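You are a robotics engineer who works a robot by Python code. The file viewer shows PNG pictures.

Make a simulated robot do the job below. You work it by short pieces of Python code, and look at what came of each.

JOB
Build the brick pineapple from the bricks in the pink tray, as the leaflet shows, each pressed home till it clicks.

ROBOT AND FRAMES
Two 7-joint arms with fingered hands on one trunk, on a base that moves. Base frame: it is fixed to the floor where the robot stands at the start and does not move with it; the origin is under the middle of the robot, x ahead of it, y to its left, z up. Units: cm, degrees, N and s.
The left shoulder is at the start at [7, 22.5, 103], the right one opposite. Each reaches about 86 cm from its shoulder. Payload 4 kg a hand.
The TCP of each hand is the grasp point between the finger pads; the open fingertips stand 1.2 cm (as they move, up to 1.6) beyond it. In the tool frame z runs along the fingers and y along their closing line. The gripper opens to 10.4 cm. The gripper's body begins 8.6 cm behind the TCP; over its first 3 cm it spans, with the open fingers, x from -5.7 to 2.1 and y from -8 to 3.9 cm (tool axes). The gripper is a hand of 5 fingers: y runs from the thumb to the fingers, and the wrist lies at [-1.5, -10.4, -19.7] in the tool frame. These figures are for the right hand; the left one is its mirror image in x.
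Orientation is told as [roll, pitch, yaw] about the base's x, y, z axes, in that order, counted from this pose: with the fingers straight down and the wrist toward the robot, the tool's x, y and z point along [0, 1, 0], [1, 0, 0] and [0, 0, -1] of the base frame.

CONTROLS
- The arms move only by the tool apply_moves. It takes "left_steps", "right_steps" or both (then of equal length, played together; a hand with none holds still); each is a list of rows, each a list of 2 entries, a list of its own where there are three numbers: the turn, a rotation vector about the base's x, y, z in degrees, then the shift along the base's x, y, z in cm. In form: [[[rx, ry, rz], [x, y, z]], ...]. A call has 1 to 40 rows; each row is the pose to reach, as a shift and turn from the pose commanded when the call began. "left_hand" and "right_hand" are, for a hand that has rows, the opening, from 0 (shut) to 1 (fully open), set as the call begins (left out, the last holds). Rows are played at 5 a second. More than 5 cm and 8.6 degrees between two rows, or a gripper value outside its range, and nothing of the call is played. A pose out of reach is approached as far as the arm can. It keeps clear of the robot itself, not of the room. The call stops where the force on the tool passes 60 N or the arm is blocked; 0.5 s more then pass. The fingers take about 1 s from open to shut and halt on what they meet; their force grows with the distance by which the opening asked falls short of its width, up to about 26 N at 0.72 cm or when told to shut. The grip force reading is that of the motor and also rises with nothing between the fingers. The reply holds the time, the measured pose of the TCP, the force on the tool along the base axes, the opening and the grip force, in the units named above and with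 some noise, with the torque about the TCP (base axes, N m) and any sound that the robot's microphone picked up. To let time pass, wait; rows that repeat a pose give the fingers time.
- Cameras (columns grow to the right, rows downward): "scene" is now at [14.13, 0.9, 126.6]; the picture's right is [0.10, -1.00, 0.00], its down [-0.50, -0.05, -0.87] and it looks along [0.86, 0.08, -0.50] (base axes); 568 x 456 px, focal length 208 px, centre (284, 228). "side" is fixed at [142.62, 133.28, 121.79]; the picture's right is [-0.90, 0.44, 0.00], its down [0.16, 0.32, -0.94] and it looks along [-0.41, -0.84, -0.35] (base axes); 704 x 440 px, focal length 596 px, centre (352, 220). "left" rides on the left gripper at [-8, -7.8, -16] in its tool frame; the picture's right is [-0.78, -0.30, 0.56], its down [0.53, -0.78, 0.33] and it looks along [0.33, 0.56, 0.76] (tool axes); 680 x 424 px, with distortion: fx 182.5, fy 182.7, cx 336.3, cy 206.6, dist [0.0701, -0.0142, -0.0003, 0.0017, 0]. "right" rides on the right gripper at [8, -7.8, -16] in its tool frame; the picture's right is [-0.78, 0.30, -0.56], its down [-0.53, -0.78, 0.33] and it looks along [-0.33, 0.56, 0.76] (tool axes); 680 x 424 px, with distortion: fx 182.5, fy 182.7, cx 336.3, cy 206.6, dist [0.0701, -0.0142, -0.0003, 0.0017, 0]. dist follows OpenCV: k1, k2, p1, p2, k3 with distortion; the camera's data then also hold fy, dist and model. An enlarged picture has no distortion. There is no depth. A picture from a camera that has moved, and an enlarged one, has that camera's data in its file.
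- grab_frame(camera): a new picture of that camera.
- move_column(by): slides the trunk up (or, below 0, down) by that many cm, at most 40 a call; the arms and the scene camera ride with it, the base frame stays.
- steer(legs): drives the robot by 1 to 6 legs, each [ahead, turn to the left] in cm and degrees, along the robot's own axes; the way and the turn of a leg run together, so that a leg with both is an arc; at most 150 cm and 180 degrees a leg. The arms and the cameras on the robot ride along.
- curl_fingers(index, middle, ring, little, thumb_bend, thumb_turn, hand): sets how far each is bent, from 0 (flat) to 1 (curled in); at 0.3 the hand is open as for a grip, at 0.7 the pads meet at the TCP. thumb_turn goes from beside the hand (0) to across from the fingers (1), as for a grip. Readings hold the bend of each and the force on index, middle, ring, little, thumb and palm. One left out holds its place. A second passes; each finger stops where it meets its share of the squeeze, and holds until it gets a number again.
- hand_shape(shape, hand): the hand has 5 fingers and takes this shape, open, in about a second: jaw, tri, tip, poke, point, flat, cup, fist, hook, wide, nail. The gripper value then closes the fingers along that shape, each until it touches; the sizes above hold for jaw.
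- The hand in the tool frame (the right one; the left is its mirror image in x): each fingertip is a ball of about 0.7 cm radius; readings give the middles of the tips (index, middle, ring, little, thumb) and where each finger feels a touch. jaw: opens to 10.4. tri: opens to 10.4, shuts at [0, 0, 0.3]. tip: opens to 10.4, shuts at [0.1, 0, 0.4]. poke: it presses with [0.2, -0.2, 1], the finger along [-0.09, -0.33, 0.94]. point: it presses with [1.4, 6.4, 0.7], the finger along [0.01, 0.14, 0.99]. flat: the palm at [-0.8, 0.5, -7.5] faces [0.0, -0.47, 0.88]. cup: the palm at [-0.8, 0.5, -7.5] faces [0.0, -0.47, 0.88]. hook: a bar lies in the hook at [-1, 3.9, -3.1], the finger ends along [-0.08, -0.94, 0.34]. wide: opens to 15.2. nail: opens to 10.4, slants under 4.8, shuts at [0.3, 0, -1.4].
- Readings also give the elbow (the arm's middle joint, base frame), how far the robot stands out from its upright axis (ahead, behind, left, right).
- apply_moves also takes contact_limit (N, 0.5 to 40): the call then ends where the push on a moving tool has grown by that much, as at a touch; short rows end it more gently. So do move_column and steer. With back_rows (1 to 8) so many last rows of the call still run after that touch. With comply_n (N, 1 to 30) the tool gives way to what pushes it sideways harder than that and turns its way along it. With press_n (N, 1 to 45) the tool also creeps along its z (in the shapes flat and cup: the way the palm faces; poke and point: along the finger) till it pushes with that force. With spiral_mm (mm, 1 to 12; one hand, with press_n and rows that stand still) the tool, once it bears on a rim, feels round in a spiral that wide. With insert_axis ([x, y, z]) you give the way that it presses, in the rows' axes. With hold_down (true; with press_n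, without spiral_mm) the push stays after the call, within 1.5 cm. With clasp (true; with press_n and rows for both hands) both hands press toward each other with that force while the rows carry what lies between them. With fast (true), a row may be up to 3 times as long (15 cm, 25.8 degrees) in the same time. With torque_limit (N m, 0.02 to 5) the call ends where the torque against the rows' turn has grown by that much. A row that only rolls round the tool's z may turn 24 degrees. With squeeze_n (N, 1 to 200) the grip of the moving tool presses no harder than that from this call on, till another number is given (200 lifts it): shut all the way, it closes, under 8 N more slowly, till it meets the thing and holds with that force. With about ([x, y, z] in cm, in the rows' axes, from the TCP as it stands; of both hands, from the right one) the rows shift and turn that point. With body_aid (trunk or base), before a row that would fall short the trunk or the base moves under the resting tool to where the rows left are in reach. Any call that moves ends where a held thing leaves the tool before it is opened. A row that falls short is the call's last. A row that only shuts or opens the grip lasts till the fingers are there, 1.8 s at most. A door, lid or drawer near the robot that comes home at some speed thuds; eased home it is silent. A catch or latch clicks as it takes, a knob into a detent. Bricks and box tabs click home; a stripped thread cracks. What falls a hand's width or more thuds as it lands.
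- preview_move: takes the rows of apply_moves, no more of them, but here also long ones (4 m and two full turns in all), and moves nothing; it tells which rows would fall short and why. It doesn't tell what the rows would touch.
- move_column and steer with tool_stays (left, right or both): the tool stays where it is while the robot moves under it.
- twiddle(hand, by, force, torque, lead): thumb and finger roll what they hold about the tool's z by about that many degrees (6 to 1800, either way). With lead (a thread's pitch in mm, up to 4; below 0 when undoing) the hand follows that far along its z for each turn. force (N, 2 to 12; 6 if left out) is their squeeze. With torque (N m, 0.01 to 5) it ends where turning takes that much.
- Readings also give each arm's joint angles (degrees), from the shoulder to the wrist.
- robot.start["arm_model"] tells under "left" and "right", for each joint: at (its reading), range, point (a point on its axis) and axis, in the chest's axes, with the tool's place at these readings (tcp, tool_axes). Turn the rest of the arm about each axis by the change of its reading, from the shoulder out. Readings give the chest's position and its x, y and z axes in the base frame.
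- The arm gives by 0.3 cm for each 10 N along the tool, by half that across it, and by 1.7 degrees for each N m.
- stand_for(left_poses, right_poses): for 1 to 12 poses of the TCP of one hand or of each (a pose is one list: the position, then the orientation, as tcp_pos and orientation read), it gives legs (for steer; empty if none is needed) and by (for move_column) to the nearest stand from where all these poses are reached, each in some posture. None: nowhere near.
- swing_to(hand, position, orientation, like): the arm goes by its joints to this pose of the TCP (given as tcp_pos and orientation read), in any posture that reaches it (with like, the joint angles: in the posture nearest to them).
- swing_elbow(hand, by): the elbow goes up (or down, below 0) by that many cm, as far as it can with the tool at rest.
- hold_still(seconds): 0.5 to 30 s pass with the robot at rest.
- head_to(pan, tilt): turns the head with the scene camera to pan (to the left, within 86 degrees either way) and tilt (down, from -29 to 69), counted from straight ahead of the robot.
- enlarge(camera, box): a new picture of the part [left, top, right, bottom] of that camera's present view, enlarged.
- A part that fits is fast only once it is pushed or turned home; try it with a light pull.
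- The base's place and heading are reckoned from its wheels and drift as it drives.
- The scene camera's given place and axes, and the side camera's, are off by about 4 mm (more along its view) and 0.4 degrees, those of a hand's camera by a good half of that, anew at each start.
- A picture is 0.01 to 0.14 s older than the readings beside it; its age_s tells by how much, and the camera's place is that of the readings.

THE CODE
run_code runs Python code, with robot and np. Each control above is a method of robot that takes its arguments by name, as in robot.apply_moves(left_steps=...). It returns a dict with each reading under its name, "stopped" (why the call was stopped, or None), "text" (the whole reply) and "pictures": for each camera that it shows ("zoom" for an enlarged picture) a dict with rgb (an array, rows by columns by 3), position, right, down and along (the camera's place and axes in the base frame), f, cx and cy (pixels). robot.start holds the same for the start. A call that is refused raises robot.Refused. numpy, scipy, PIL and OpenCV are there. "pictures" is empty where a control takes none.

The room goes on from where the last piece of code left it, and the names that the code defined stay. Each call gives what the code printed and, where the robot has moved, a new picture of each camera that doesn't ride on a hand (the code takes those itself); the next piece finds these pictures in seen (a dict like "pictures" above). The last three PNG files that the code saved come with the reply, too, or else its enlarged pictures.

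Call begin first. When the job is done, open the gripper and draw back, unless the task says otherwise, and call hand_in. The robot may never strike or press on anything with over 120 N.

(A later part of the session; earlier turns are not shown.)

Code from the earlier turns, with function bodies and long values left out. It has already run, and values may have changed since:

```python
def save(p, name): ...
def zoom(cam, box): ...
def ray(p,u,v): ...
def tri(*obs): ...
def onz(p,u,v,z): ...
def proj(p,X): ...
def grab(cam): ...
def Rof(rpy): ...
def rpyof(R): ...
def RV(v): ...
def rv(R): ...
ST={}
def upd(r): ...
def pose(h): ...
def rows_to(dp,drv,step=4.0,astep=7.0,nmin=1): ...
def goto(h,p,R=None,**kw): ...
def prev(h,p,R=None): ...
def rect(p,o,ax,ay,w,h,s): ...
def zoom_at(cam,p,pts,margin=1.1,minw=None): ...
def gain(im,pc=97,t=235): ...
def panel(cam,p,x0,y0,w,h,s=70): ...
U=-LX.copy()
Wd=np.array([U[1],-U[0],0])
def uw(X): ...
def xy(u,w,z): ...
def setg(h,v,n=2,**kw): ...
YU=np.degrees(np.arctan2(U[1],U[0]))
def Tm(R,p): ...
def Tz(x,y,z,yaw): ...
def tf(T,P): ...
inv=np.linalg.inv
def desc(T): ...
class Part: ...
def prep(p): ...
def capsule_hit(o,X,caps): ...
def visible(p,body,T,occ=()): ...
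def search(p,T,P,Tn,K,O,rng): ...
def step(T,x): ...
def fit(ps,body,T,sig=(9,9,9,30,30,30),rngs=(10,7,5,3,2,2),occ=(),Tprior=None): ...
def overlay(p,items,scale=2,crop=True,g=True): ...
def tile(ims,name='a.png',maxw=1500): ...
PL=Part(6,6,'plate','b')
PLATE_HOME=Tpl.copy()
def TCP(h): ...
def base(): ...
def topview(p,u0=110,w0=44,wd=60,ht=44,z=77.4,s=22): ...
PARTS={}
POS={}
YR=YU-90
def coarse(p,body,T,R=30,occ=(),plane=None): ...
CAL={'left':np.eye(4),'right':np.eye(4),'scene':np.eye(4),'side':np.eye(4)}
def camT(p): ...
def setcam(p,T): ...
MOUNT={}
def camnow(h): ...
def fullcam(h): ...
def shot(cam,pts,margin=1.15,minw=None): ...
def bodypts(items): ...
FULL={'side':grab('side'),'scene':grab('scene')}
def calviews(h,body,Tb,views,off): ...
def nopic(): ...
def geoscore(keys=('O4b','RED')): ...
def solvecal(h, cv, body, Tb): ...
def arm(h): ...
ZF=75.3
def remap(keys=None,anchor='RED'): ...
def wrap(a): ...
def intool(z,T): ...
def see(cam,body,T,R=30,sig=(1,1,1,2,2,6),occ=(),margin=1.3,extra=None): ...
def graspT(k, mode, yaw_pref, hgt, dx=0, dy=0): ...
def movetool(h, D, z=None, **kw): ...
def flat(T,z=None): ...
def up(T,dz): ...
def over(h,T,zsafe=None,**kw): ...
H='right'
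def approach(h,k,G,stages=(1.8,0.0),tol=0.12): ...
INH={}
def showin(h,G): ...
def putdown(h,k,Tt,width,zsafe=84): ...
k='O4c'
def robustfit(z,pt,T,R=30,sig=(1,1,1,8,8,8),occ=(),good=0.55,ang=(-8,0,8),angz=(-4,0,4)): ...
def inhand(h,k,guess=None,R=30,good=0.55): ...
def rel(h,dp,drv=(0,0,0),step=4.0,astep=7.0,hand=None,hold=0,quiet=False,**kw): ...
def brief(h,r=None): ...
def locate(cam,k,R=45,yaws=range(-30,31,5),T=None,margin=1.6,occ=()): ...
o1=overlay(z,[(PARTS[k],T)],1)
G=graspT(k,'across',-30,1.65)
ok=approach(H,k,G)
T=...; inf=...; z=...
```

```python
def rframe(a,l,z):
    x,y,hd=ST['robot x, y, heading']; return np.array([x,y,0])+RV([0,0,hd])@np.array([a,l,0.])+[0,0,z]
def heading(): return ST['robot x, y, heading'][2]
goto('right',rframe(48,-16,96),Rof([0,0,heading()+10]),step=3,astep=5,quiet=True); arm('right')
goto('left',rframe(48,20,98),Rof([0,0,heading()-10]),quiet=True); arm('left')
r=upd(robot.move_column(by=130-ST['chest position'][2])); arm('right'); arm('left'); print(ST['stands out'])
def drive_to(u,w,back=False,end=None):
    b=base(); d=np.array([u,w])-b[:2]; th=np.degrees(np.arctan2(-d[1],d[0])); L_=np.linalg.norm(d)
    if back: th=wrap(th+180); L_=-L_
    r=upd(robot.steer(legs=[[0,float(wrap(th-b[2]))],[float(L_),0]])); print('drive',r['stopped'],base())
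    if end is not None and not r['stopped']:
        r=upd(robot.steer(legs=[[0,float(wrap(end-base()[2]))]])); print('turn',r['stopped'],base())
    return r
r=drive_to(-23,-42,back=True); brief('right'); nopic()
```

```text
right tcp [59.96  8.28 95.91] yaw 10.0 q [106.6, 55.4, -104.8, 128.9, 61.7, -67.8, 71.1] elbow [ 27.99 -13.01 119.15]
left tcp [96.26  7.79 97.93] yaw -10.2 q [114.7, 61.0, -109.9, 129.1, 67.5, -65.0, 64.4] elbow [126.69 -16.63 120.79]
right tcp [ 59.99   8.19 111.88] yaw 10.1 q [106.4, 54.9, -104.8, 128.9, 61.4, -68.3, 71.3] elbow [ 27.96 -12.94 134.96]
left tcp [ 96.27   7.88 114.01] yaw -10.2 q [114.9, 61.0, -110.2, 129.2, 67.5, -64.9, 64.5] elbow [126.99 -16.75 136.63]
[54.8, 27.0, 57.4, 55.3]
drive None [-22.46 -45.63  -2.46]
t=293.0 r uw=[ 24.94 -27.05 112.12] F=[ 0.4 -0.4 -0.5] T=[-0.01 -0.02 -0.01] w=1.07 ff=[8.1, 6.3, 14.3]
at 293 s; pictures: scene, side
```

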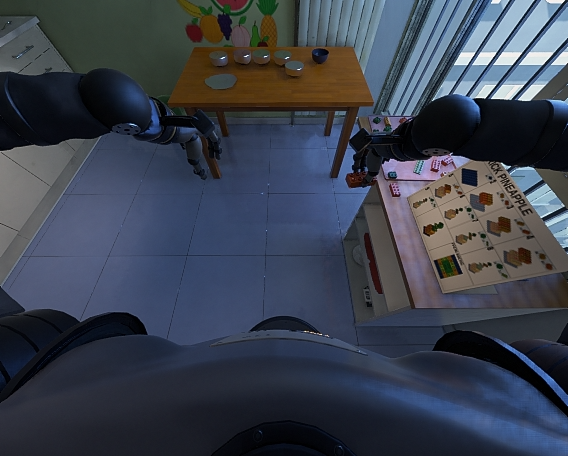

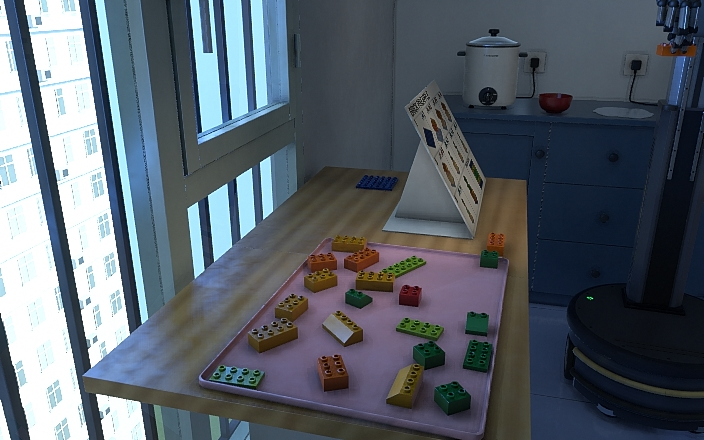

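```python
print('corner',uw(onz(seen['scene'],415,308,75)))
T,inf,z=inhand(H,k); showin(H,G); print(inf['inl'],ST['right_fingertips'])
tile([overlay(z,[(PARTS[k],T)],1,False)])
```

```text
corner [ 1.46 -1.48 75.  ]
 tool in brick [0.08 0.54 1.73] turn [ 1.67  0.32 -1.36]
0.6 [[0.99, 1.15, 0.54], [-0.98, 1.28, 0.45], [-2.53, -0.39, -6.52], [-3.67, -0.59, -6.96], [-0.09, -2.34, 0.38]]
at 293 s; pictures: a.png
```

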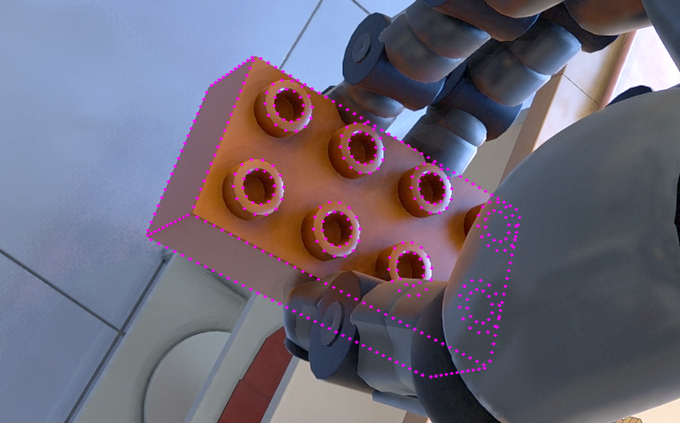

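```python
r=drive_to(-31.5,-12,back=True,end=-42); brief('right'); arm('right'); arm('left')
upd(robot.head_to(pan=-5,tilt=45)); nopic()
```

```text
drive None [-31.8  -12.54  74.64]
turn None [-31.9  -12.7  -39.26]
t=304.2 r uw=[ -4.82  30.69 111.91] F=[-0.4  1.   0. ] T=[-0.04 -0.01  0.04] w=1.25 ff=[8.3, 7.1, 15.4]
right tcp [ -4.82  30.69 111.91] yaw 60.6 q [106.3, 55.1, -104.6, 129.1, 61.4, -68.4, 71.2] elbow [-41.62  42.06 135.16]
left tcp [ 17.96   2.57 114.04] yaw 40.6 q [114.6, 60.9, -109.8, 129.3, 67.2, -65.2, 64.8] elbow [ 18.65 -36.54 136.78]
at 305 s; pictures: scene, side
```

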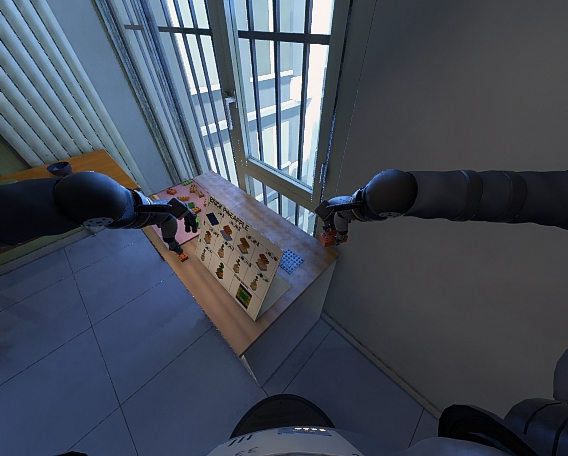

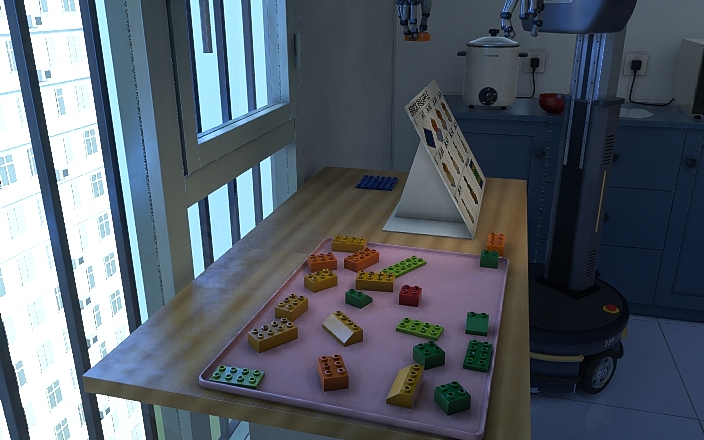

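```python
goto('left',xy(14,-24,116),Rof([0,0,heading()]),quiet=True); arm('left')
goto('right',xy(-6,41,110),Rof([0,0,YU]),quiet=True,step=3,astep=5); arm('right')
upd(robot.move_column(by=-22)); arm('right')
goto('right',xy(1,42,82),Rof([0,0,YU]),quiet=True,step=2); arm('right')
PARTS['PL']=PL; POS['PL']=flat(PLATE_HOME,75.0)
R=grab('right'); R=setcam(R,camT(R)@CAL['right'])
tile([gain(rect(R,xy(24,28,76.05),Wd,-U,22,22,30),99.5)])
print('leaf',uw(onz(seen['scene'],1,1,75)))
```

```text
left tcp [ 16.32  -9.51 115.21] yaw 45.0 q [119.7, 87.5, -106.7, 143.9, 72.2, -73.5, 53.9] elbow [ 11.32 -48.87 130.91]
right tcp [ -5.97  41.07 109.97] yaw 89.8 q [101.3, 65.9, -104.2, 107.9, 91.6, -47.8, 2.9] elbow [-47.07  41.29 132.12]
right tcp [-5.97 40.96 88.16] yaw 89.7 q [103.2, 65.6, -106.4, 107.8, 92.1, -47.1, 2.9] elbow [-47.45  41.47 111.01]
right tcp [ 1.1  41.95 81.85] yaw 90.3 q [93.8, 52.6, -106.5, 94.0, 90.3, -39.3, 1.9] elbow [-39.52  42.49 109.01]
leaf [-2516.48   -80.54    75.  ]
at 313 s; pictures: scene, side, a.png
```

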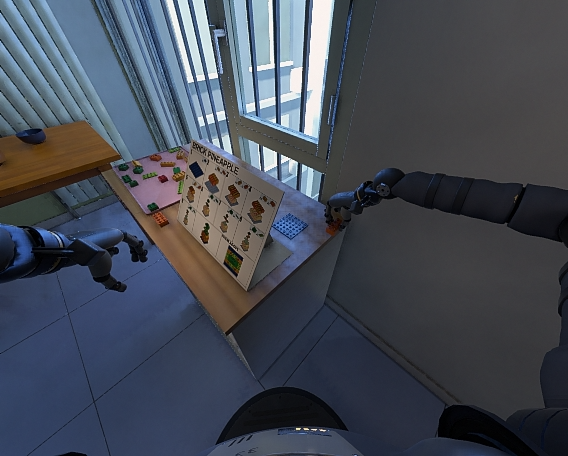

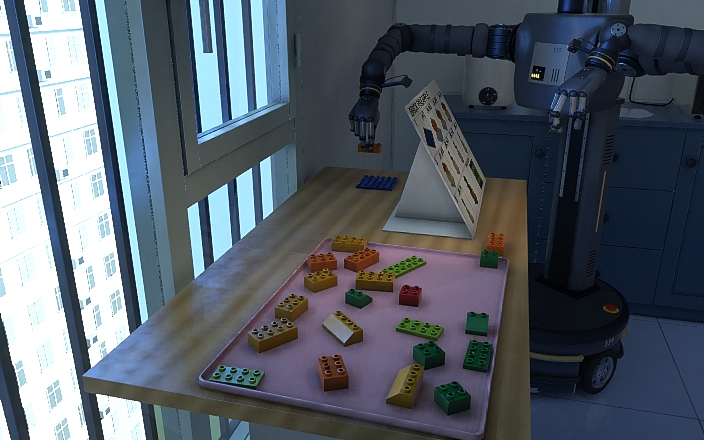

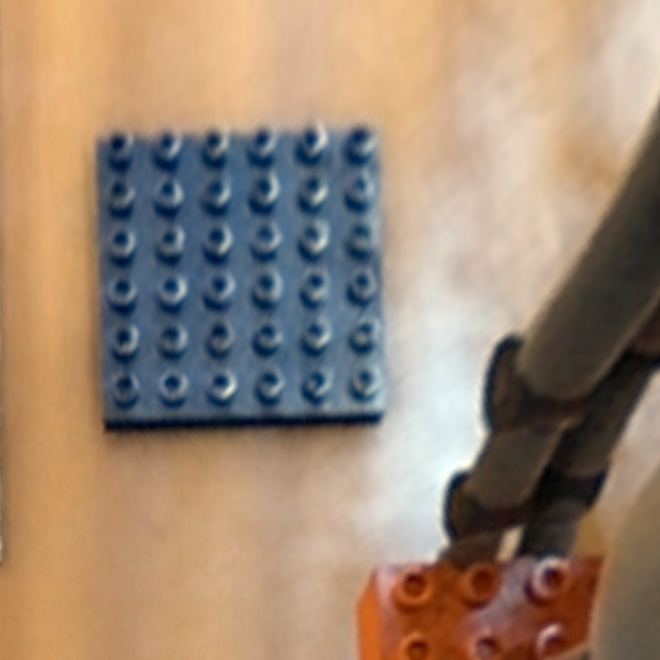

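```python
POS['PL']=Tz(*xy(15.2,36.05,0)[:2],75.0,YR+1.0)
T,inf,z=see(H,PL,POS['PL'],R=25,sig=(1,1,.5,.3,.3,5)); print(desc(T),inf['inl']); TS=flat(T)
PH,BH=0.64,1.92
def lv(nb,npl): return PH*npl+BH*nb
TARGET=dict(
 O4c=Tz(0,-1.6,lv(0,1),0), Y_2=Tz(0,1.6,lv(0,1),0),
 O_3=Tz(0,0,lv(1,1),90), Y_3l=Tz(-3.2,0,lv(1,1),90), Y_3r=Tz(3.2,0,lv(1,1),90),
 O_4fl=Tz(-2.4,-1.6,lv(2,1),0), Y_4fr=Tz(2.4,-1.6,lv(2,1),0), Y_4bl=Tz(-2.4,1.6,lv(2,1),0), O_4br=Tz(2.4,1.6,lv(2,1),0),
 O_5=Tz(0,0,lv(3,1),90), S_5l=Tz(-3.2,0,lv(3,1),90), S_5r=Tz(3.2,0,lv(3,1),-90),
 GP=Tz(0,0,lv(4,1),0), G_6=Tz(0,0,lv(4,2),0), L6=Tz(0,0,lv(5,2),0), G_7=Tz(0,0,lv(5,3),0),
 L_8=Tz(0,0,lv(6,3),90), G_8=Tz(0,0,lv(6,4),0), L_9=Tz(0,0,lv(7,4),0), S_9l=Tz(-1.6,0,lv(7,5),90), S_9r=Tz(1.6,0,lv(7,5),-90))
BUILT=[(PL,np.eye(4))]
SV={}
src5=r'''
def symtarget(k,Tt,h,yaw_pref):
    pt=PARTS[k]; opts=(0,) if pt.kind=='slope' else (0,90,180,-90) if pt.nx==2 else (0,180)
    f=lambda a: abs(wrap(rpyof((TS@Tt@Tz(0,0,0,a)@inv(INH[h]))[:3,:3])[2]-YR-yaw_pref))
    return Tt@Tz(0,0,0,min(opts,key=f))
def structview(cam,occ_rel=(),R=25,pts_rel=None,T0=None,margin=1.1,body=None):
    global TS
    body=body or BUILT
    T=(SV.get(cam,TS) if cam not in MOUNT else TS) if T0 is None else T0
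    pts=bodypts([(pt,T@Tl) for pt,Tl in list(body)+list(occ_rel)]) if pts_rel is None else tf(T,pts_rel)
    z=shot(cam,pts,margin)
    occ=lambda T:[(pt,T@Tl) for pt,Tl in occ_rel]
    if R: T,sc=coarse(z,body,T,R,occ(T))
    sig=(1,1,.3,.25,.25,5) if cam in MOUNT else (1,1,.15,.3,.3,5)
    Tp=flat(T,TSZ[cam])
    T,inf=fit(z,body,T,sig=sig,rngs=(5,4,3),occ=occ(T),Tprior=Tp)
    T,inf=fit(z,body,T,sig=sig,rngs=(2,2),occ=occ(T),Tprior=Tp)
    if inf['inl']>0.35:
        if cam in MOUNT: TS=flat(T)
        else: SV[cam]=T
    return setcam(z,inv(T)@camT(z)),T,inf,z
LAST={}
def measure(h,k,Tt,cams=(),verbose=True,R=25,top=None):
    pt=PARTS[k]; Trel=inv(TS)@TCP(h)@INH[h]
    pr=None
    if top is not None: pr=np.vstack([tf(Trel,pt.corners),bodypts(BUILT[-top:])])
    zr,T,inf,z=structview(h,[(pt,Trel)],R,pr)
    tool=inv(T)@z['tcp']
    Trel,i2=robustfit(zr,pt,tool@INH[h],12,occ=BUILT,good=0.45); INH[h]=inv(tool)@Trel
    zs=[zr]; msg=f"{h[0]}:{inf['inl']}/{i2['inl']}"; E1=desc(inv(Tt)@Trel)
    for c in cams:
        zc,Tc,ic,_=structview(c,[(pt,Trel)],R,pr)
        msg+=f" {c}:{ic['inl']}"
        if ic['inl']>0.35: zs.append(zc)
    if len(zs)>1:
        Trel,i3=fit(zs,pt,Trel,sig=(1,1,1,5,5,5),rngs=(6,4,3,2,2),occ=BUILT); msg+=f" joint:{i3['inl']}"
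    E=desc(inv(Tt)@Trel)
    if verbose: print(' err',E,('hand only '+str(E1) if len(zs)>1 else ''),msg)
    LAST.update(zs=zs,Trel=Trel,tool=tool,z=z,k=k,E=E,TSh=T)
    return E
def showlast(scale=1,extra=()):
    tile([overlay(z,[(BUILT,np.eye(4)),(PARTS[LAST['k']],LAST['Trel'])],scale) for z in LAST['zs']]+list(extra))
def correct(h,Tt,dz,gain_=1.0,rot=True,**kw):
    Trel,tool=LAST['Trel'],LAST['tool']; want=up(Tt,dz); Rw=LAST['TSh'][:3,:3]
    dR=want[:3,:3]@Trel[:3,:3].T if rot else np.eye(3)
    dp=want[:3,3]+dR@(tool[:3,3]-Trel[:3,3])-tool[:3,3]
    kw.setdefault('step',1.0); kw.setdefault('hold',1)
    return rel(h,Rw@dp*gain_,Rw@rv(dR),quiet=True,**kw)
'''
open('vis5.py','w').write(src5); exec(src5)
TSZ={'left':75.0,'right':75.0,'side':75.0,'scene':75.0}
Tt=symtarget(k,TARGET['O4c'],H,90)
over(H,TS@up(Tt,2.0)@inv(INH[H]),81); arm(H)
SV['side']=Tz(69.9+0.3,0.1+0.3,75.0,YR-0.9)
zr,T,inf,z=structview('side',R=30); print(desc(T),inf['inl'])
E=measure(H,k,Tt,['side']); showlast(1.5)
```

```text
[ 69.34   2.45  75.15   0.02  -0.03 -39.58] 0.96
right tcp [14.08 35.93 79.47] yaw 90.6 q [90.4, 29.6, -106.4, 76.8, 87.1, -36.1, 11.1] elbow [-26.67  39.33 107.1 ]
[ 69.95   0.41  74.94  -0.03   0.17 -40.4 ] 0.82
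 err [-0.12 -0.07  2.15 -0.03  0.57  1.34] hand only [-0.11 -0.09  2.16 -0.31  0.22  1.16] r:0.74/0.62 side:0.83 joint:0.63
at 315 s; pictures: scene, side, a.png
```

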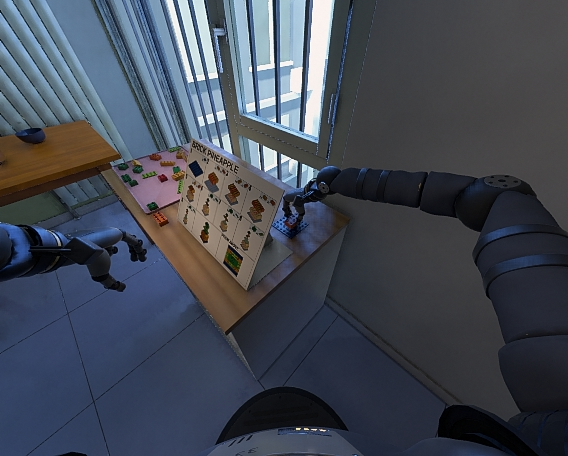

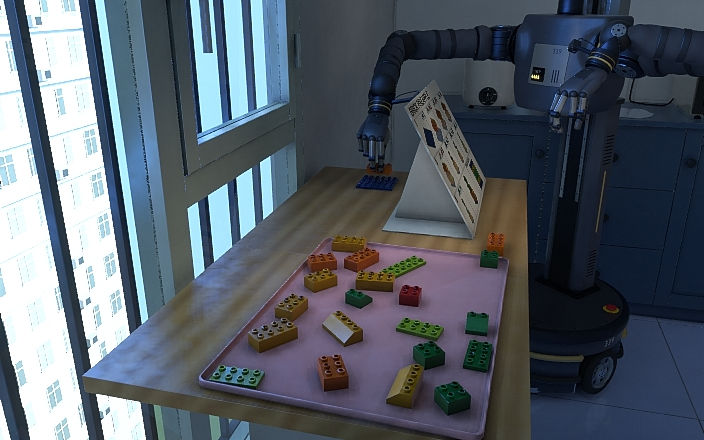

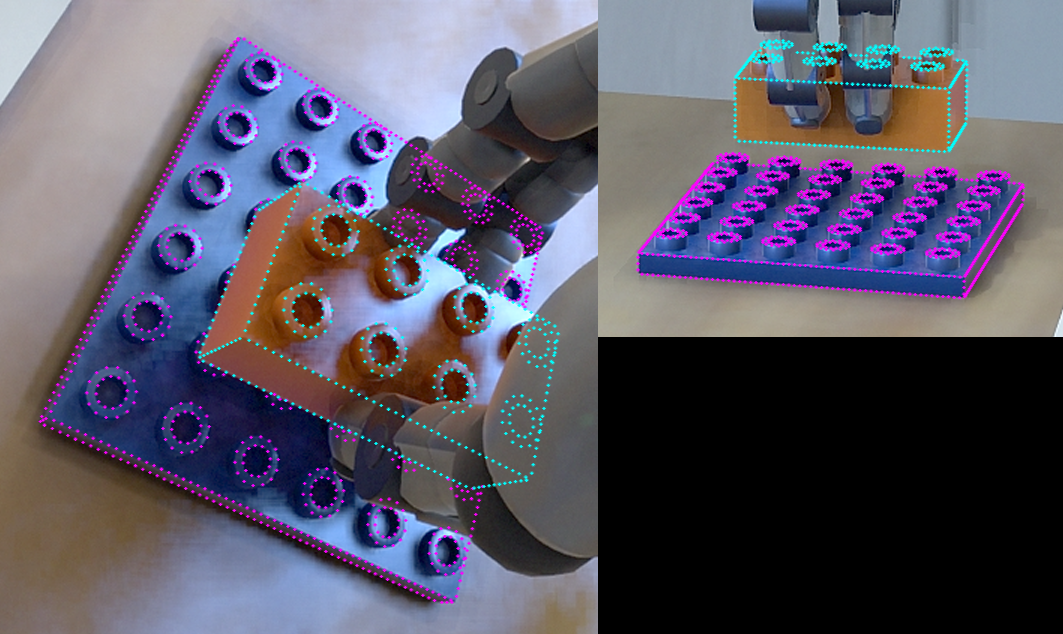

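```python
def servo(h,k,Tt,dz=0.6,cams=(),tol=0.045,atol=0.7,n=8,top=None):
    for i in range(n):
        E=measure(h,k,Tt,cams,top=top)
        if np.abs(E[:2]).max()<tol and abs(E[5])<atol and np.abs(E[3:5]).max()<1.0 and abs(E[2]-dz)<0.15: return True
        assert np.abs(E[:2]).max()<0.7 and abs(E[5])<8
        r=correct(h,Tt,dz,contact_limit=3)
        if r['stopped']: measure(h,k,Tt,cams,top=top); return False
    return False
print(servo(H,k,Tt,0.65,['side']))
r=rel(H,[0,0,-0.7],step=0.05,contact_limit=2)
E=measure(H,k,Tt,['side']); showlast(1)
```

```text
err [-0.12 -0.08  2.15 -0.1   0.5   1.26] hand only [-0.11 -0.09  2.16 -0.3   0.16  1.12] r:0.74/0.61 side:0.82 joint:0.61
 err [-0.06 -0.    0.69 -0.01 -0.33  0.34] hand only [-0.06 -0.01  0.7  -0.08 -0.5   0.23] r:0.7/0.62 side:0.83 joint:0.63
 err [ 0.03  0.07  0.75 -0.28  0.05 -0.2 ] hand only [ 0.03  0.07  0.75 -0.39 -0.09 -0.27] r:0.72/0.62 side:0.84 joint:0.62
 err [-0.08 -0.01  0.64  0.31  0.11  0.39] hand only [-0.07 -0.    0.63  0.26 -0.03  0.31] r:0.7/0.62 side:0.83 joint:0.63
 err [-0.02 -0.04  0.56 -0.02 -0.17 -0.07] hand only [-0.   -0.04  0.56 -0.15 -0.38 -0.21] r:0.69/0.62 side:0.84 joint:0.64
True
t=321.6 r uw=[14.23 36.15 77.72] F=[ 0.2 -0.9  0.9] T=[-0.03 -0.05  0.04] w=1.32 ff=[8.2, 6.2, 15.0]
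   | stopped in row 9 (right hand): the force on the tool changed by as much as was asked
 err [-0.   -0.    0.35 -0.07  0.06  0.05] hand only [ 0.01 -0.    0.34 -0.24 -0.09 -0.04] r:0.7/0.63 side:0.86 joint:0.64
at 322 s; pictures: scene, side, a.png
```

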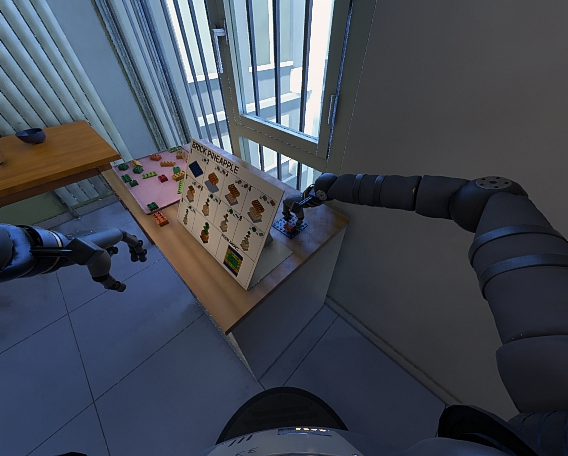

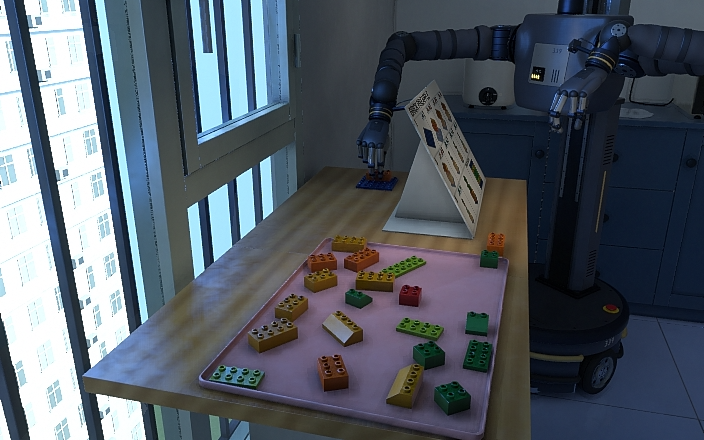

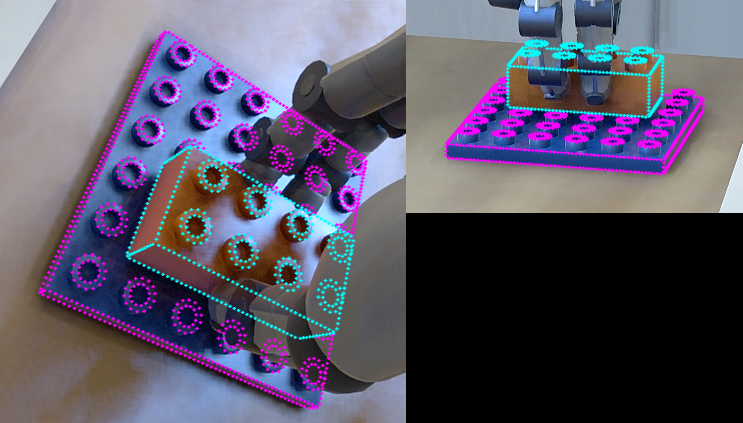

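```python
r=rel(H,[0,0,-0.7],step=0.05,contact_limit=8)
E=measure(H,k,Tt,['side']); showin(H,G)
if E[2]>0.06:
    r=rel(H,[0,0,-0.7],step=0.05,contact_limit=8)
    E=measure(H,k,Tt,['side']); showin(H,G)
showlast(1)
```

```text
t=325.1 r uw=[14.26 36.13 77.65] F=[-0.6 -0.4  2.3] T=[0.01 0.04 0.02] w=1.32 ff=[8.4, 6.8, 15.4]
   | stopped in row 14 (right hand): the force on the tool changed by as much as was asked
 err [-0.01 -0.    0.32 -0.35  0.1  -0.01] hand only [ 0.    0.    0.3  -0.44  0.   -0.08] r:0.69/0.63 side:0.85 joint:0.61
 tool in brick [0.09 0.54 1.7 ] turn [ 1.71 -0.03 -2.17]
t=328.5 r uw=[14.3  36.14 77.61] F=[ 0.3 -0.3  2.1] T=[-0.05 -0.01  0.  ] w=1.47 ff=[8.6, 6.5, 15.1]
   | stopped in row 14 (right hand): the force on the tool changed by as much as was asked
 err [-0.   -0.    0.31 -0.75  0.15  0.  ] hand only [ 0.01  0.    0.29 -0.88 -0.02 -0.09] r:0.68/0.64 side:0.85 joint:0.63
 tool in brick [0.08 0.53 1.67] turn [ 2.54 -0.1  -2.23]
at 328 s; pictures: scene, side, a.png
```

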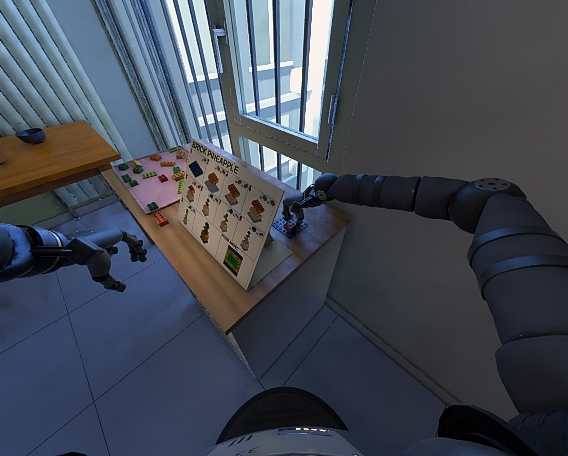

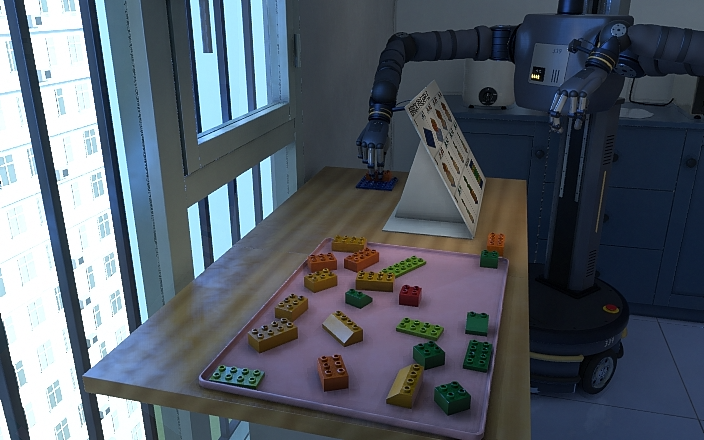

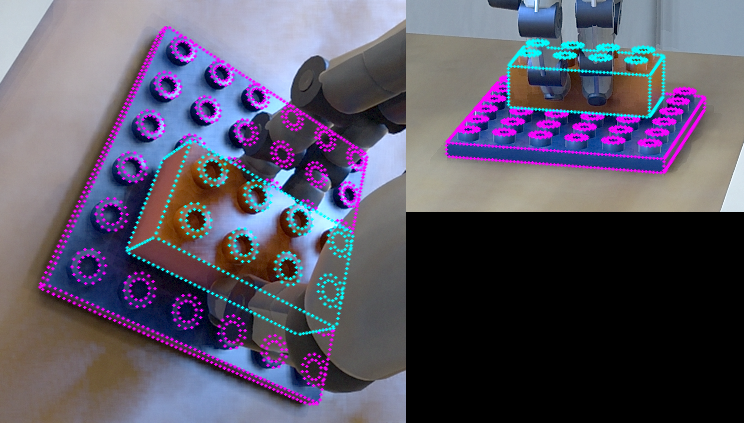

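```python
def press(h,n,rows=10,**kw):
    r=upd(robot.apply_moves(**{h+'_steps':[[[0,0,0],[0,0,0]]]*rows},press_n=n,**kw)); brief(h,r); return r
r=press(H,18,10)
E=measure(H,k,Tt,['side']); showin(H,G); showlast(1)
```

```text
t=330.6 r uw=[14.41 36.1  77.53] F=[-2.6 -2.5 17.5] T=[-0.13  0.02 -0.05] w=1.55 ff=[7.2, 14.4, 17.9]
 err [-0.   -0.01  0.29 -0.85  0.43  0.03] hand only [ 0.01  0.    0.26 -0.89  0.33 -0.04] r:0.65/0.64 side:0.85 joint:0.62
 tool in brick [0.1  0.61 1.57] turn [ 3.06 -0.61 -2.35]
at 331 s; pictures: scene, side, a.png
```

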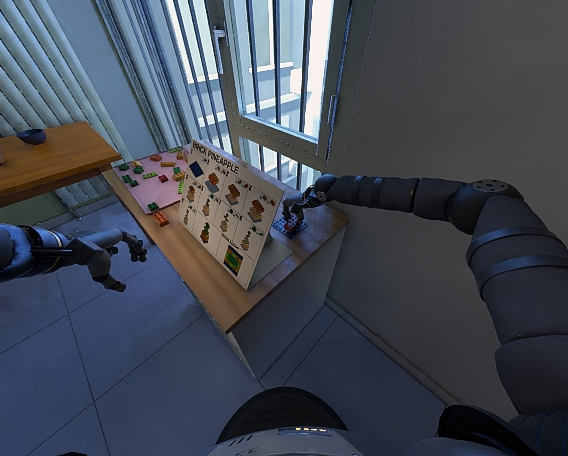

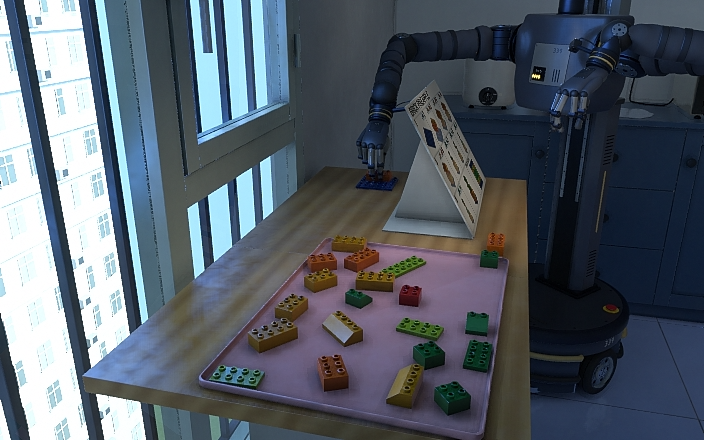

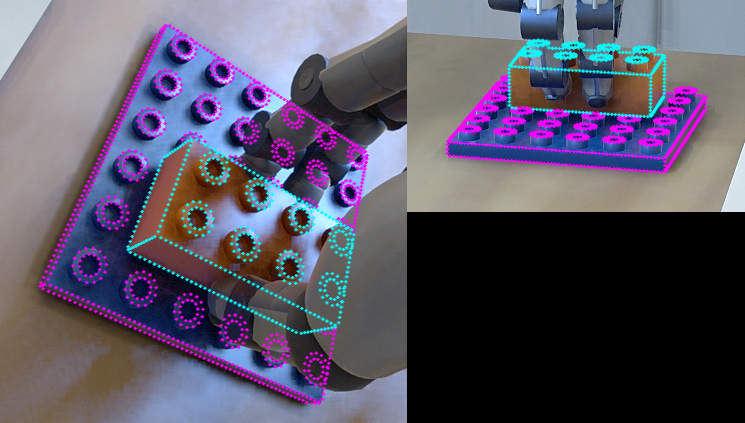

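```python
r=press(H,2,5)
setg(H,4.8/10.4,n=3); brief(H)
rel(H,[0,0,2.3],step=0.8,quiet=True)
def check(h,k,Tt,cams=(),top=None,guess=None,R=25):
    pt=PARTS[k]; Trel=Tt if guess is None else guess
    pr=None
    if top is not None: pr=np.vstack([tf(Trel,pt.corners),bodypts(BUILT[-top:])])
    zr,T,inf,z=structview(h,[(pt,Trel)],R,pr); tool=inv(T)@z['tcp']; zs=[zr]; msg=f"{h[0]}:{inf['inl']}"
    for c in cams:
        zc,Tc,ic,_=structview(c,[(pt,Trel)],R,pr); msg+=f" {c}:{ic['inl']}"
        if ic['inl']>0.35: zs.append(zc)
    best=None
    for dz in ((0,0.17,0.35) if guess is None else (0,)):
        T1,i1=fit(zs,pt,up(Trel,dz),sig=(.3,.3,.5,5,5,3),rngs=(6,4,3,2,2),occ=BUILT)
        if best is None or i1['inl']>best[1]['inl']: best=(T1,i1)
    Trel=best[0]; E=desc(inv(Tt)@Trel); print(' check',E,msg,best[1]['inl'],'tool',tf(inv(Tt),tool[:3,3]))
    LAST.update(zs=zs,Trel=Trel,tool=tool,z=z,k=k,E=E,TSh=T); return E
setg(H,0.06,n=3); print(ST['right_fingertips'])
check(H,k,Tt,['side']); showlast(1)
```

```text
t=331.8 r uw=[14.44 36.08 77.53] F=[-0.4  0.   2.9] T=[-0.03 -0.06  0.  ] w=1.45 ff=[8.3, 15.8, 15.0]
t=333.4 r uw=[14.34 36.08 77.57] F=[ 1.2 -0.2  0.3] T=[ 0.01 -0.01 -0.03] w=4.89 ff=[0.0, 0.0, 0.1]
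[[0.8, 1.06, 0.42], [-0.88, 0.94, 0.42], [-2.52, -0.79, -5.6], [-3.57, -0.78, -6.26], [-0.03, -1.05, 0.31]]
 check [-0.    0.    0.29 -0.63  0.33  0.06] r:0.72 side:0.86 0.76 tool [0.12 0.49 4.13]
at 336 s; pictures: scene, side, a.png
```

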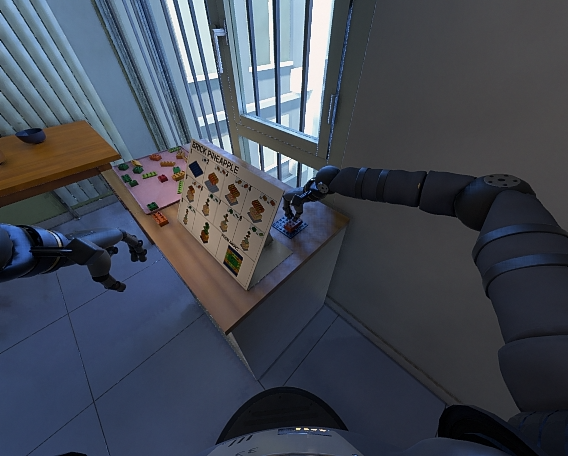

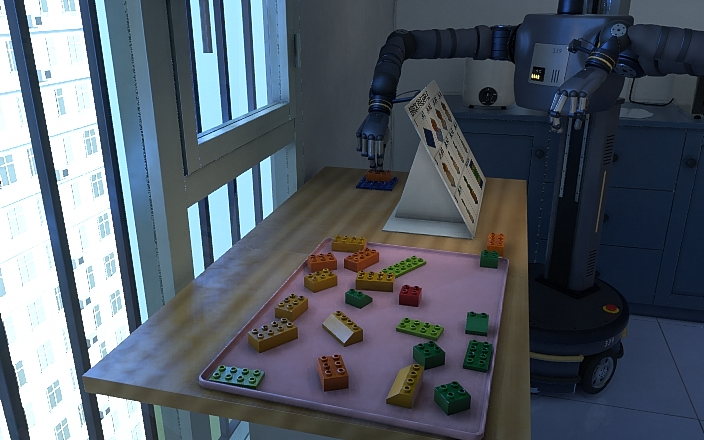

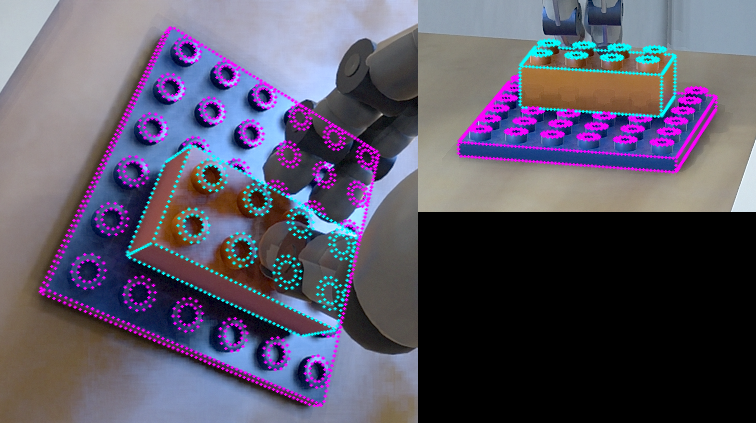

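```python
def tooltarget(h,Tw,**kw):
    # Tw: wanted tool pose in the structure frame
    tool=LAST['tool']; Rw=LAST['TSh'][:3,:3]
    kw.setdefault('step',1.0); kw.setdefault('hold',1)
    return rel(h,Rw@(Tw[:3,3]-tool[:3,3]),Rw@rv(Tw[:3,:3]@tool[:3,:3].T),quiet=True,**kw)
setg(H,0.02,n=3); print(ST['right_fingertips'])
Gp=G.copy(); Gp[:3,3]=[0,0,1.92+0.43+1.18+0.29+0.3]
tooltarget(H,Tt@Gp); check(H,k,Tt)
r=rel(H,[0,0,-1.0],step=0.1,contact_limit=2.5); print(ST['right_touch'])
r=press(H,35,15); print(ST['right_touch'],ST['right_fingertips'])
check(H,k,Tt,['side']); showlast(1)
```

```text
[[0.81, 0.8, 0.43], [-0.78, 0.78, 0.33], [-2.4, -0.69, -5.51], [-3.57, -0.78, -6.26], [0.06, -0.75, 0.35]]
 check [-0.01  0.    0.3  -1.21  0.5   0.  ] r:0.72 0.64 tool [0.01 0.18 4.14]
t=339.2 r uw=[13.92 35.96 79.48] F=[-1.   0.1 -0.3] T=[ 0.02 -0.03 -0.01] w=0.29 ff=[0.1, 0.3, 0.1]
   | stopped in row 6 (right hand): the force on the tool changed by as much as was asked
[[0.94, 0.93, 0.38], [-0.74, 1.05, 0.84], None, None, [-0.09, -2.09, 0.37]]
t=342.7 r uw=[13.91 35.98 79.1 ] F=[-5.9 -6.5 35.5] T=[-0.1   0.05  0.  ] w=0.05 ff=[15.8, 5.4, 14.4]
   | heard: click
[[0.52, 0.79, 1.17], [-1.35, 0.55, 1.18], None, None, [-0.62, -1.22, 1.09]] [[0.9, 0.64, 0.44], [-0.84, 0.87, 0.37], [-2.4, -0.69, -5.51], [-3.74, -0.75, -6.2], [-0.01, -0.96, 0.31]]
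 check [-0.    0.01 -0.01  0.31  0.09  0.07] r:0.7 side:0.86 0.67 tool [-0.09  0.22  3.47]
at 343 s; pictures: scene, side, a.png
```

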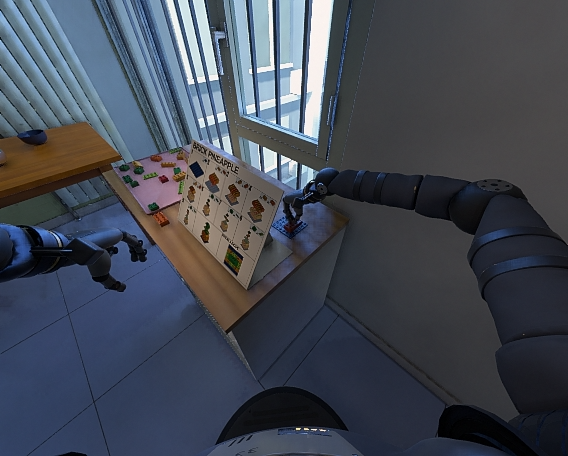

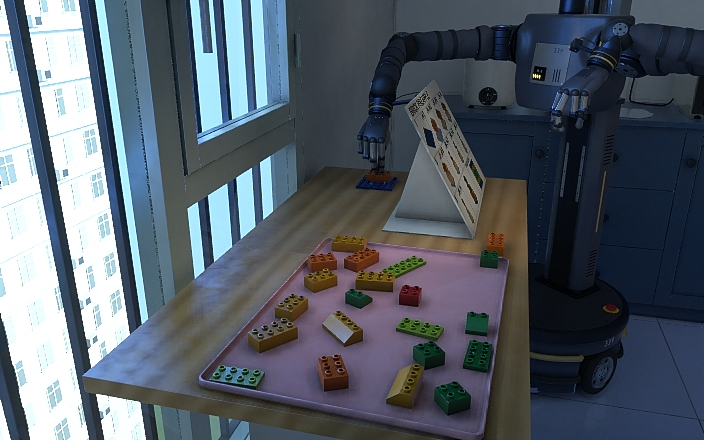

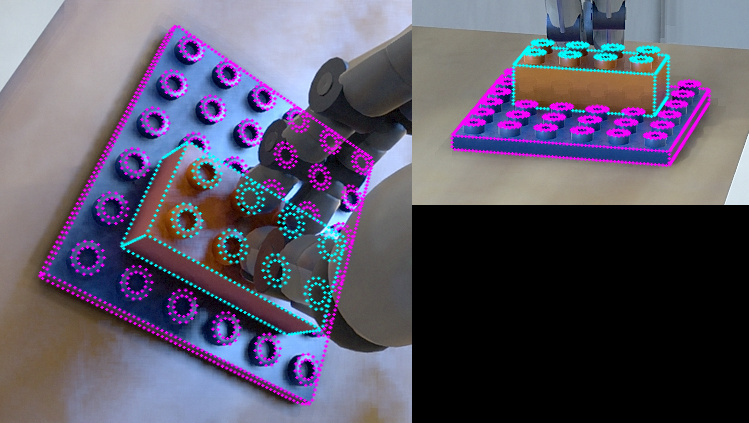

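```python
press(H,2,5); rel(H,[0,0,1.0],quiet=True,step=0.5)
BUILT.append((PARTS[k],Tt.copy())); NAMES=['PL',k]
setg(H,5.0/10.4,n=3)
zr,T,inf,z=structview(H); LAST.update(tool=inv(T)@z['tcp'],TSh=T); print(inf['inl'])
Gg=G.copy(); Gg[:3,3]=[0,0,1.72]
tooltarget(H,up(Tt@Gg,0.6)); zr,T,inf,z=structview(H); LAST.update(tool=inv(T)@z['tcp'],TSh=T); print(inf['inl'],tf(inv(Tt),LAST['tool'][:3,3]))
tooltarget(H,Tt@Gg,contact_limit=3); zr,T,inf,z=structview(H); LAST.update(tool=inv(T)@z['tcp'],TSh=T); print(inf['inl'],tf(inv(Tt),LAST['tool'][:3,3]))
INS=inv(LAST['tool'])
for sq in (5,12): r=setg(H,0,n=3,squeeze_n=sq); brief(H,r)
r=rel(H,[0,0,2.0],step=0.4,hold=3)
def heldstruct(h,R=30):
    global INS
    z=shot(h,bodypts([(pt,TCP(h)@INS@Tl) for pt,Tl in BUILT]),1.1)
    T,inf=robustfit(z,BUILT,z['tcp']@INS,R,good=0.5); INS=inv(z['tcp'])@T
    print(' held model',uw(T[:3,3]),desc(T)[3:]-[0,0,YR],inf['inl'],'tool in model',inv(INS)[:3,3]); return z,T
z,T=heldstruct(H); zs=shot('side',tf(SV['side'],PL.corners*1.3),1.3)
tile([overlay(z,[(BUILT,T)],1),gain(zs['rgb'],99)])
```

```text
t=344.2 r uw=[13.89 35.94 78.96] F=[-0.4 -0.2  0.8] T=[-0.01  0.   -0.03] w=0.43 ff=[0.0, 0.0, 0.0]
0.78
0.7 [ 0.08 -0.01  2.34]
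0.64 [0.06 0.02 1.68]
t=350.3 r uw=[13.23 36.17 77.33] F=[ 0.3 -0.8 -0.5] T=[ 0.    0.   -0.02] w=2.61 ff=[2.8, 2.4, 5.2]
t=351.1 r uw=[13.25 36.17 77.35] F=[0.2 0.  0.9] T=[-0.02  0.    0.01] w=2.52 ff=[6.0, 5.4, 11.3]
t=352.8 r uw=[13.24 36.01 79.48] F=[ 0.3 -0.1 -0.8] T=[0.03 0.05 0.03] w=2.6 ff=[6.1, 5.5, 11.5]
 held model [14.64 35.99 77.29] [0.39 0.5  2.25] 0.66 tool in model [-0.01 -1.48  2.25]
at 353 s; pictures: scene, side, a.png
```

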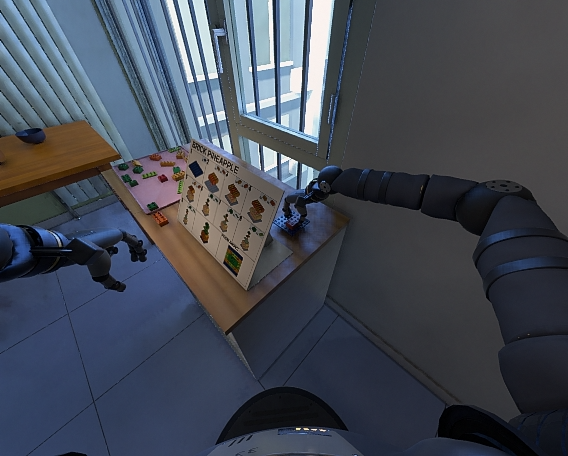

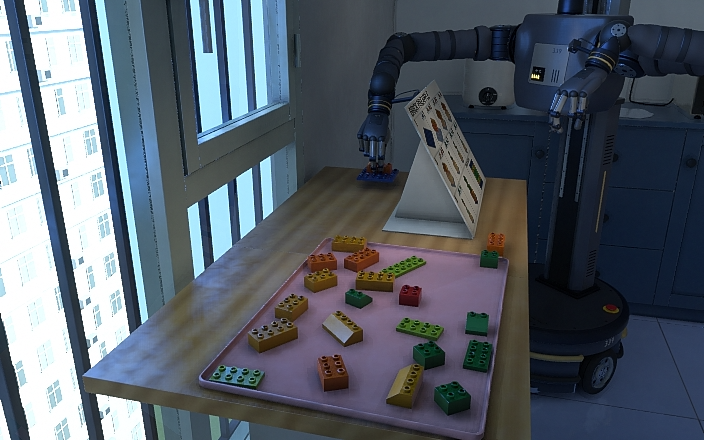

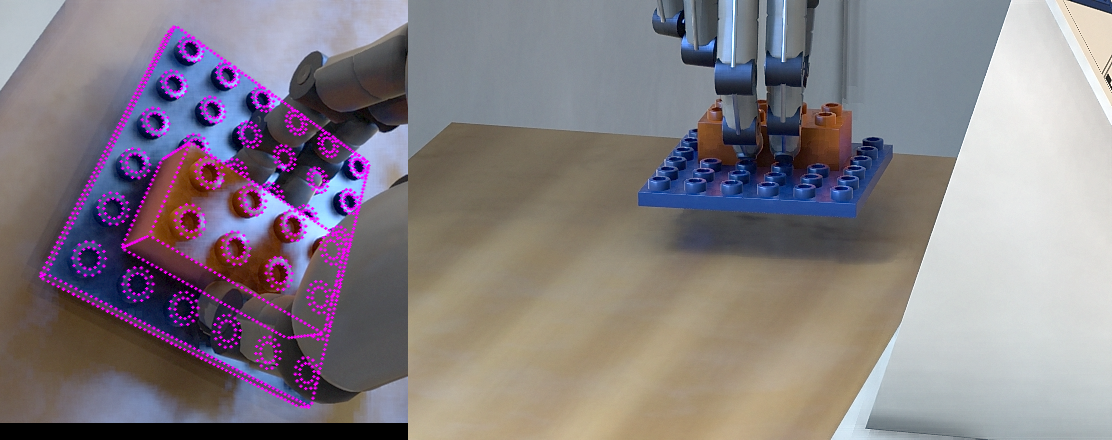

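```python
goto('right',xy(-6,39,84),Rof([0,0,YU]),quiet=True,step=2); arm('right')
upd(robot.move_column(by=130-ST['chest position'][2]))
goto('right',rframe(48,-16,115),Rof([0,0,heading()+10]),step=2,astep=4,quiet=True); arm('right')
goto('left',rframe(48,20,115),Rof([0,0,heading()-10]),quiet=True); arm('left')
z,T=heldstruct(H); brief(H)
r=drive_to(-21,-44); brief(H)
r=drive_to(77,-43,end=-90); brief(H)
upd(robot.head_to(pan=3,tilt=60)); z,T=heldstruct(H); nopic()
```

```text
right tcp [-5.91 39.1  83.87] yaw 89.6 q [98.8, 65.6, -107.6, 111.5, 84.0, -42.6, 9.4] elbow [-46.93  41.86 109.04]
right tcp [ -4.89  29.92 115.04] yaw 61.1 q [107.0, 55.0, -100.0, 129.6, 65.4, -71.7, 69.6] elbow [-41.85  41.84 136.08]
left tcp [ 17.94   2.5  114.88] yaw 41.0 q [118.8, 60.3, -113.7, 129.6, 68.2, -64.1, 66.0] elbow [ 18.06 -36.42 138.57]
 held model [ -3.71  30.65 112.9 ] [  0.51   0.12 -28.54] 0.67 tool in model [-0.01 -1.48  2.28]
t=362.1 r uw=[ -4.82  30.15 115.02] F=[ 0.7  0.1 -0.8] T=[0.01 0.   0.  ] w=2.49 ff=[6.0, 5.8, 11.8]
drive None [-21.05 -43.9   72.84]
t=373.1 r uw=[  8.09 -84.58 115.07] F=[-0.8 -0.1 -0.9] T=[0.01 0.02 0.03] w=2.47 ff=[5.7, 5.8, 11.5]
drive None [ 77.54 -47.68   2.54]
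turn None [ 77.51 -47.92 -88.46]
t=398.9 r uw=[ 62.87   0.1  115.15] F=[-0.1 -0.3 -0.2] T=[-0.01 -0.01  0.01] w=2.43 ff=[6.1, 5.3, 11.4]
 held model [ 63.18   1.73 112.74] [  0.4    0.06 -78.19] 0.67 tool in model [-0.01 -1.54  2.27]
at 400 s; pictures: scene, side
```

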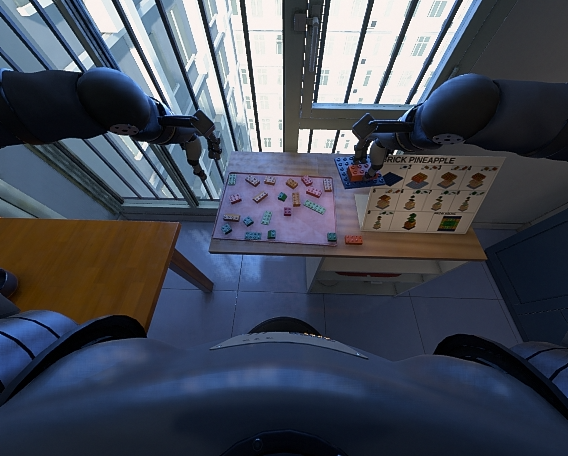

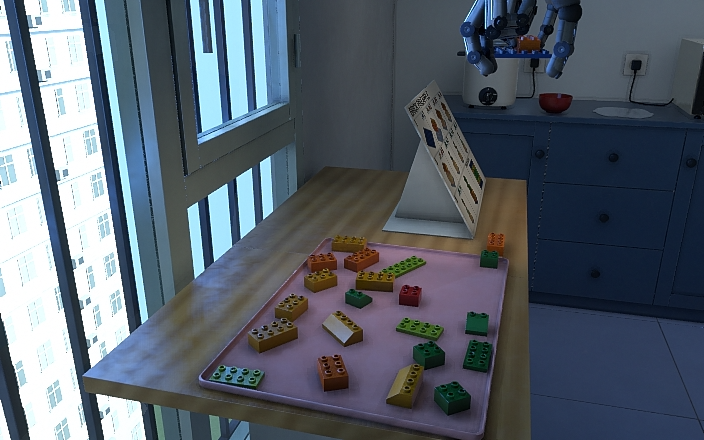

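```python
r=upd(robot.steer(legs=[[7,0]])); print(r['stopped'],base())
upd(robot.move_column(by=115-ST['chest position'][2]))
goto('right',rframe(48,-24,98),Rof([0,0,heading()+5]),step=2,astep=4,quiet=True); arm('right')
goto('left',rframe(48,26,98),Rof([0,0,heading()-5]),quiet=True); arm('left')
FULL['scene']=grab('scene')
LOOSE=[k_ for k_ in POS if k_ not in('PL','O4c')]
zt=shot('scene',[xy(u,w,76) for u in(46,110) for w in(-2,42)],1.05)
grpb=[(PARTS[k_],inv(POS['RED'])@POS[k_]) for k_ in LOOSE]
c=[]
for a in np.arange(-4,4.1,1):
    c.append(coarse(zt,grpb,POS['RED']@Tz(0,0,0,a),45)[::-1])
c.sort(key=lambda a:-a[0]); print([round(x[0],4) for x in c])
T,inf=fit(zt,grpb,c[0][1],sig=(1,1,.3,.3,.3,3),rngs=(3,2,2)); print(desc(T)-desc(POS['RED']),inf['inl'])
Dm=flat(T,ZF)@inv(POS['RED'])
for k_ in LOOSE: POS[k_]=Dm@POS[k_]
tile([overlay(zt,[(PARTS[k_],T@inv(POS['RED'])@POS[k_]) for k_ in LOOSE],2)])
print('RED',uw(POS['RED'][:3,3]),'G3',uw(POS['G3'][:3,3]),'GSb',uw(POS['GSb'][:3,3]))
```

```text
None [ 77.38 -41.03 -88.46]
right tcp [54.71  7.49 97.94] yaw 6.6 q [105.0, 69.0, -101.7, 129.7, 63.7, -68.3, 61.7] elbow [ 25.61 -19.16 118.19]
left tcp [104.65   6.01  97.86] yaw -3.4 q [116.6, 70.6, -114.7, 129.8, 65.1, -63.9, 61.1] elbow [131.16 -23.66 120.07]
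[np.float64(0.026), np.float64(0.0252), np.float64(0.0242), np.float64(0.0235), np.float64(0.0224), np.float64(0.022), np.float64(0.0206), np.float64(0.02), np.float64(0.0185)]
[-1.18  4.05 -0.24  0.04  0.53  1.12] 0.6
RED [80.67 14.07 75.3 ] G3 [62.34  3.26 75.27] GSb [86.35  2.72 75.27]
at 407 s; pictures: scene, side, a.png
```

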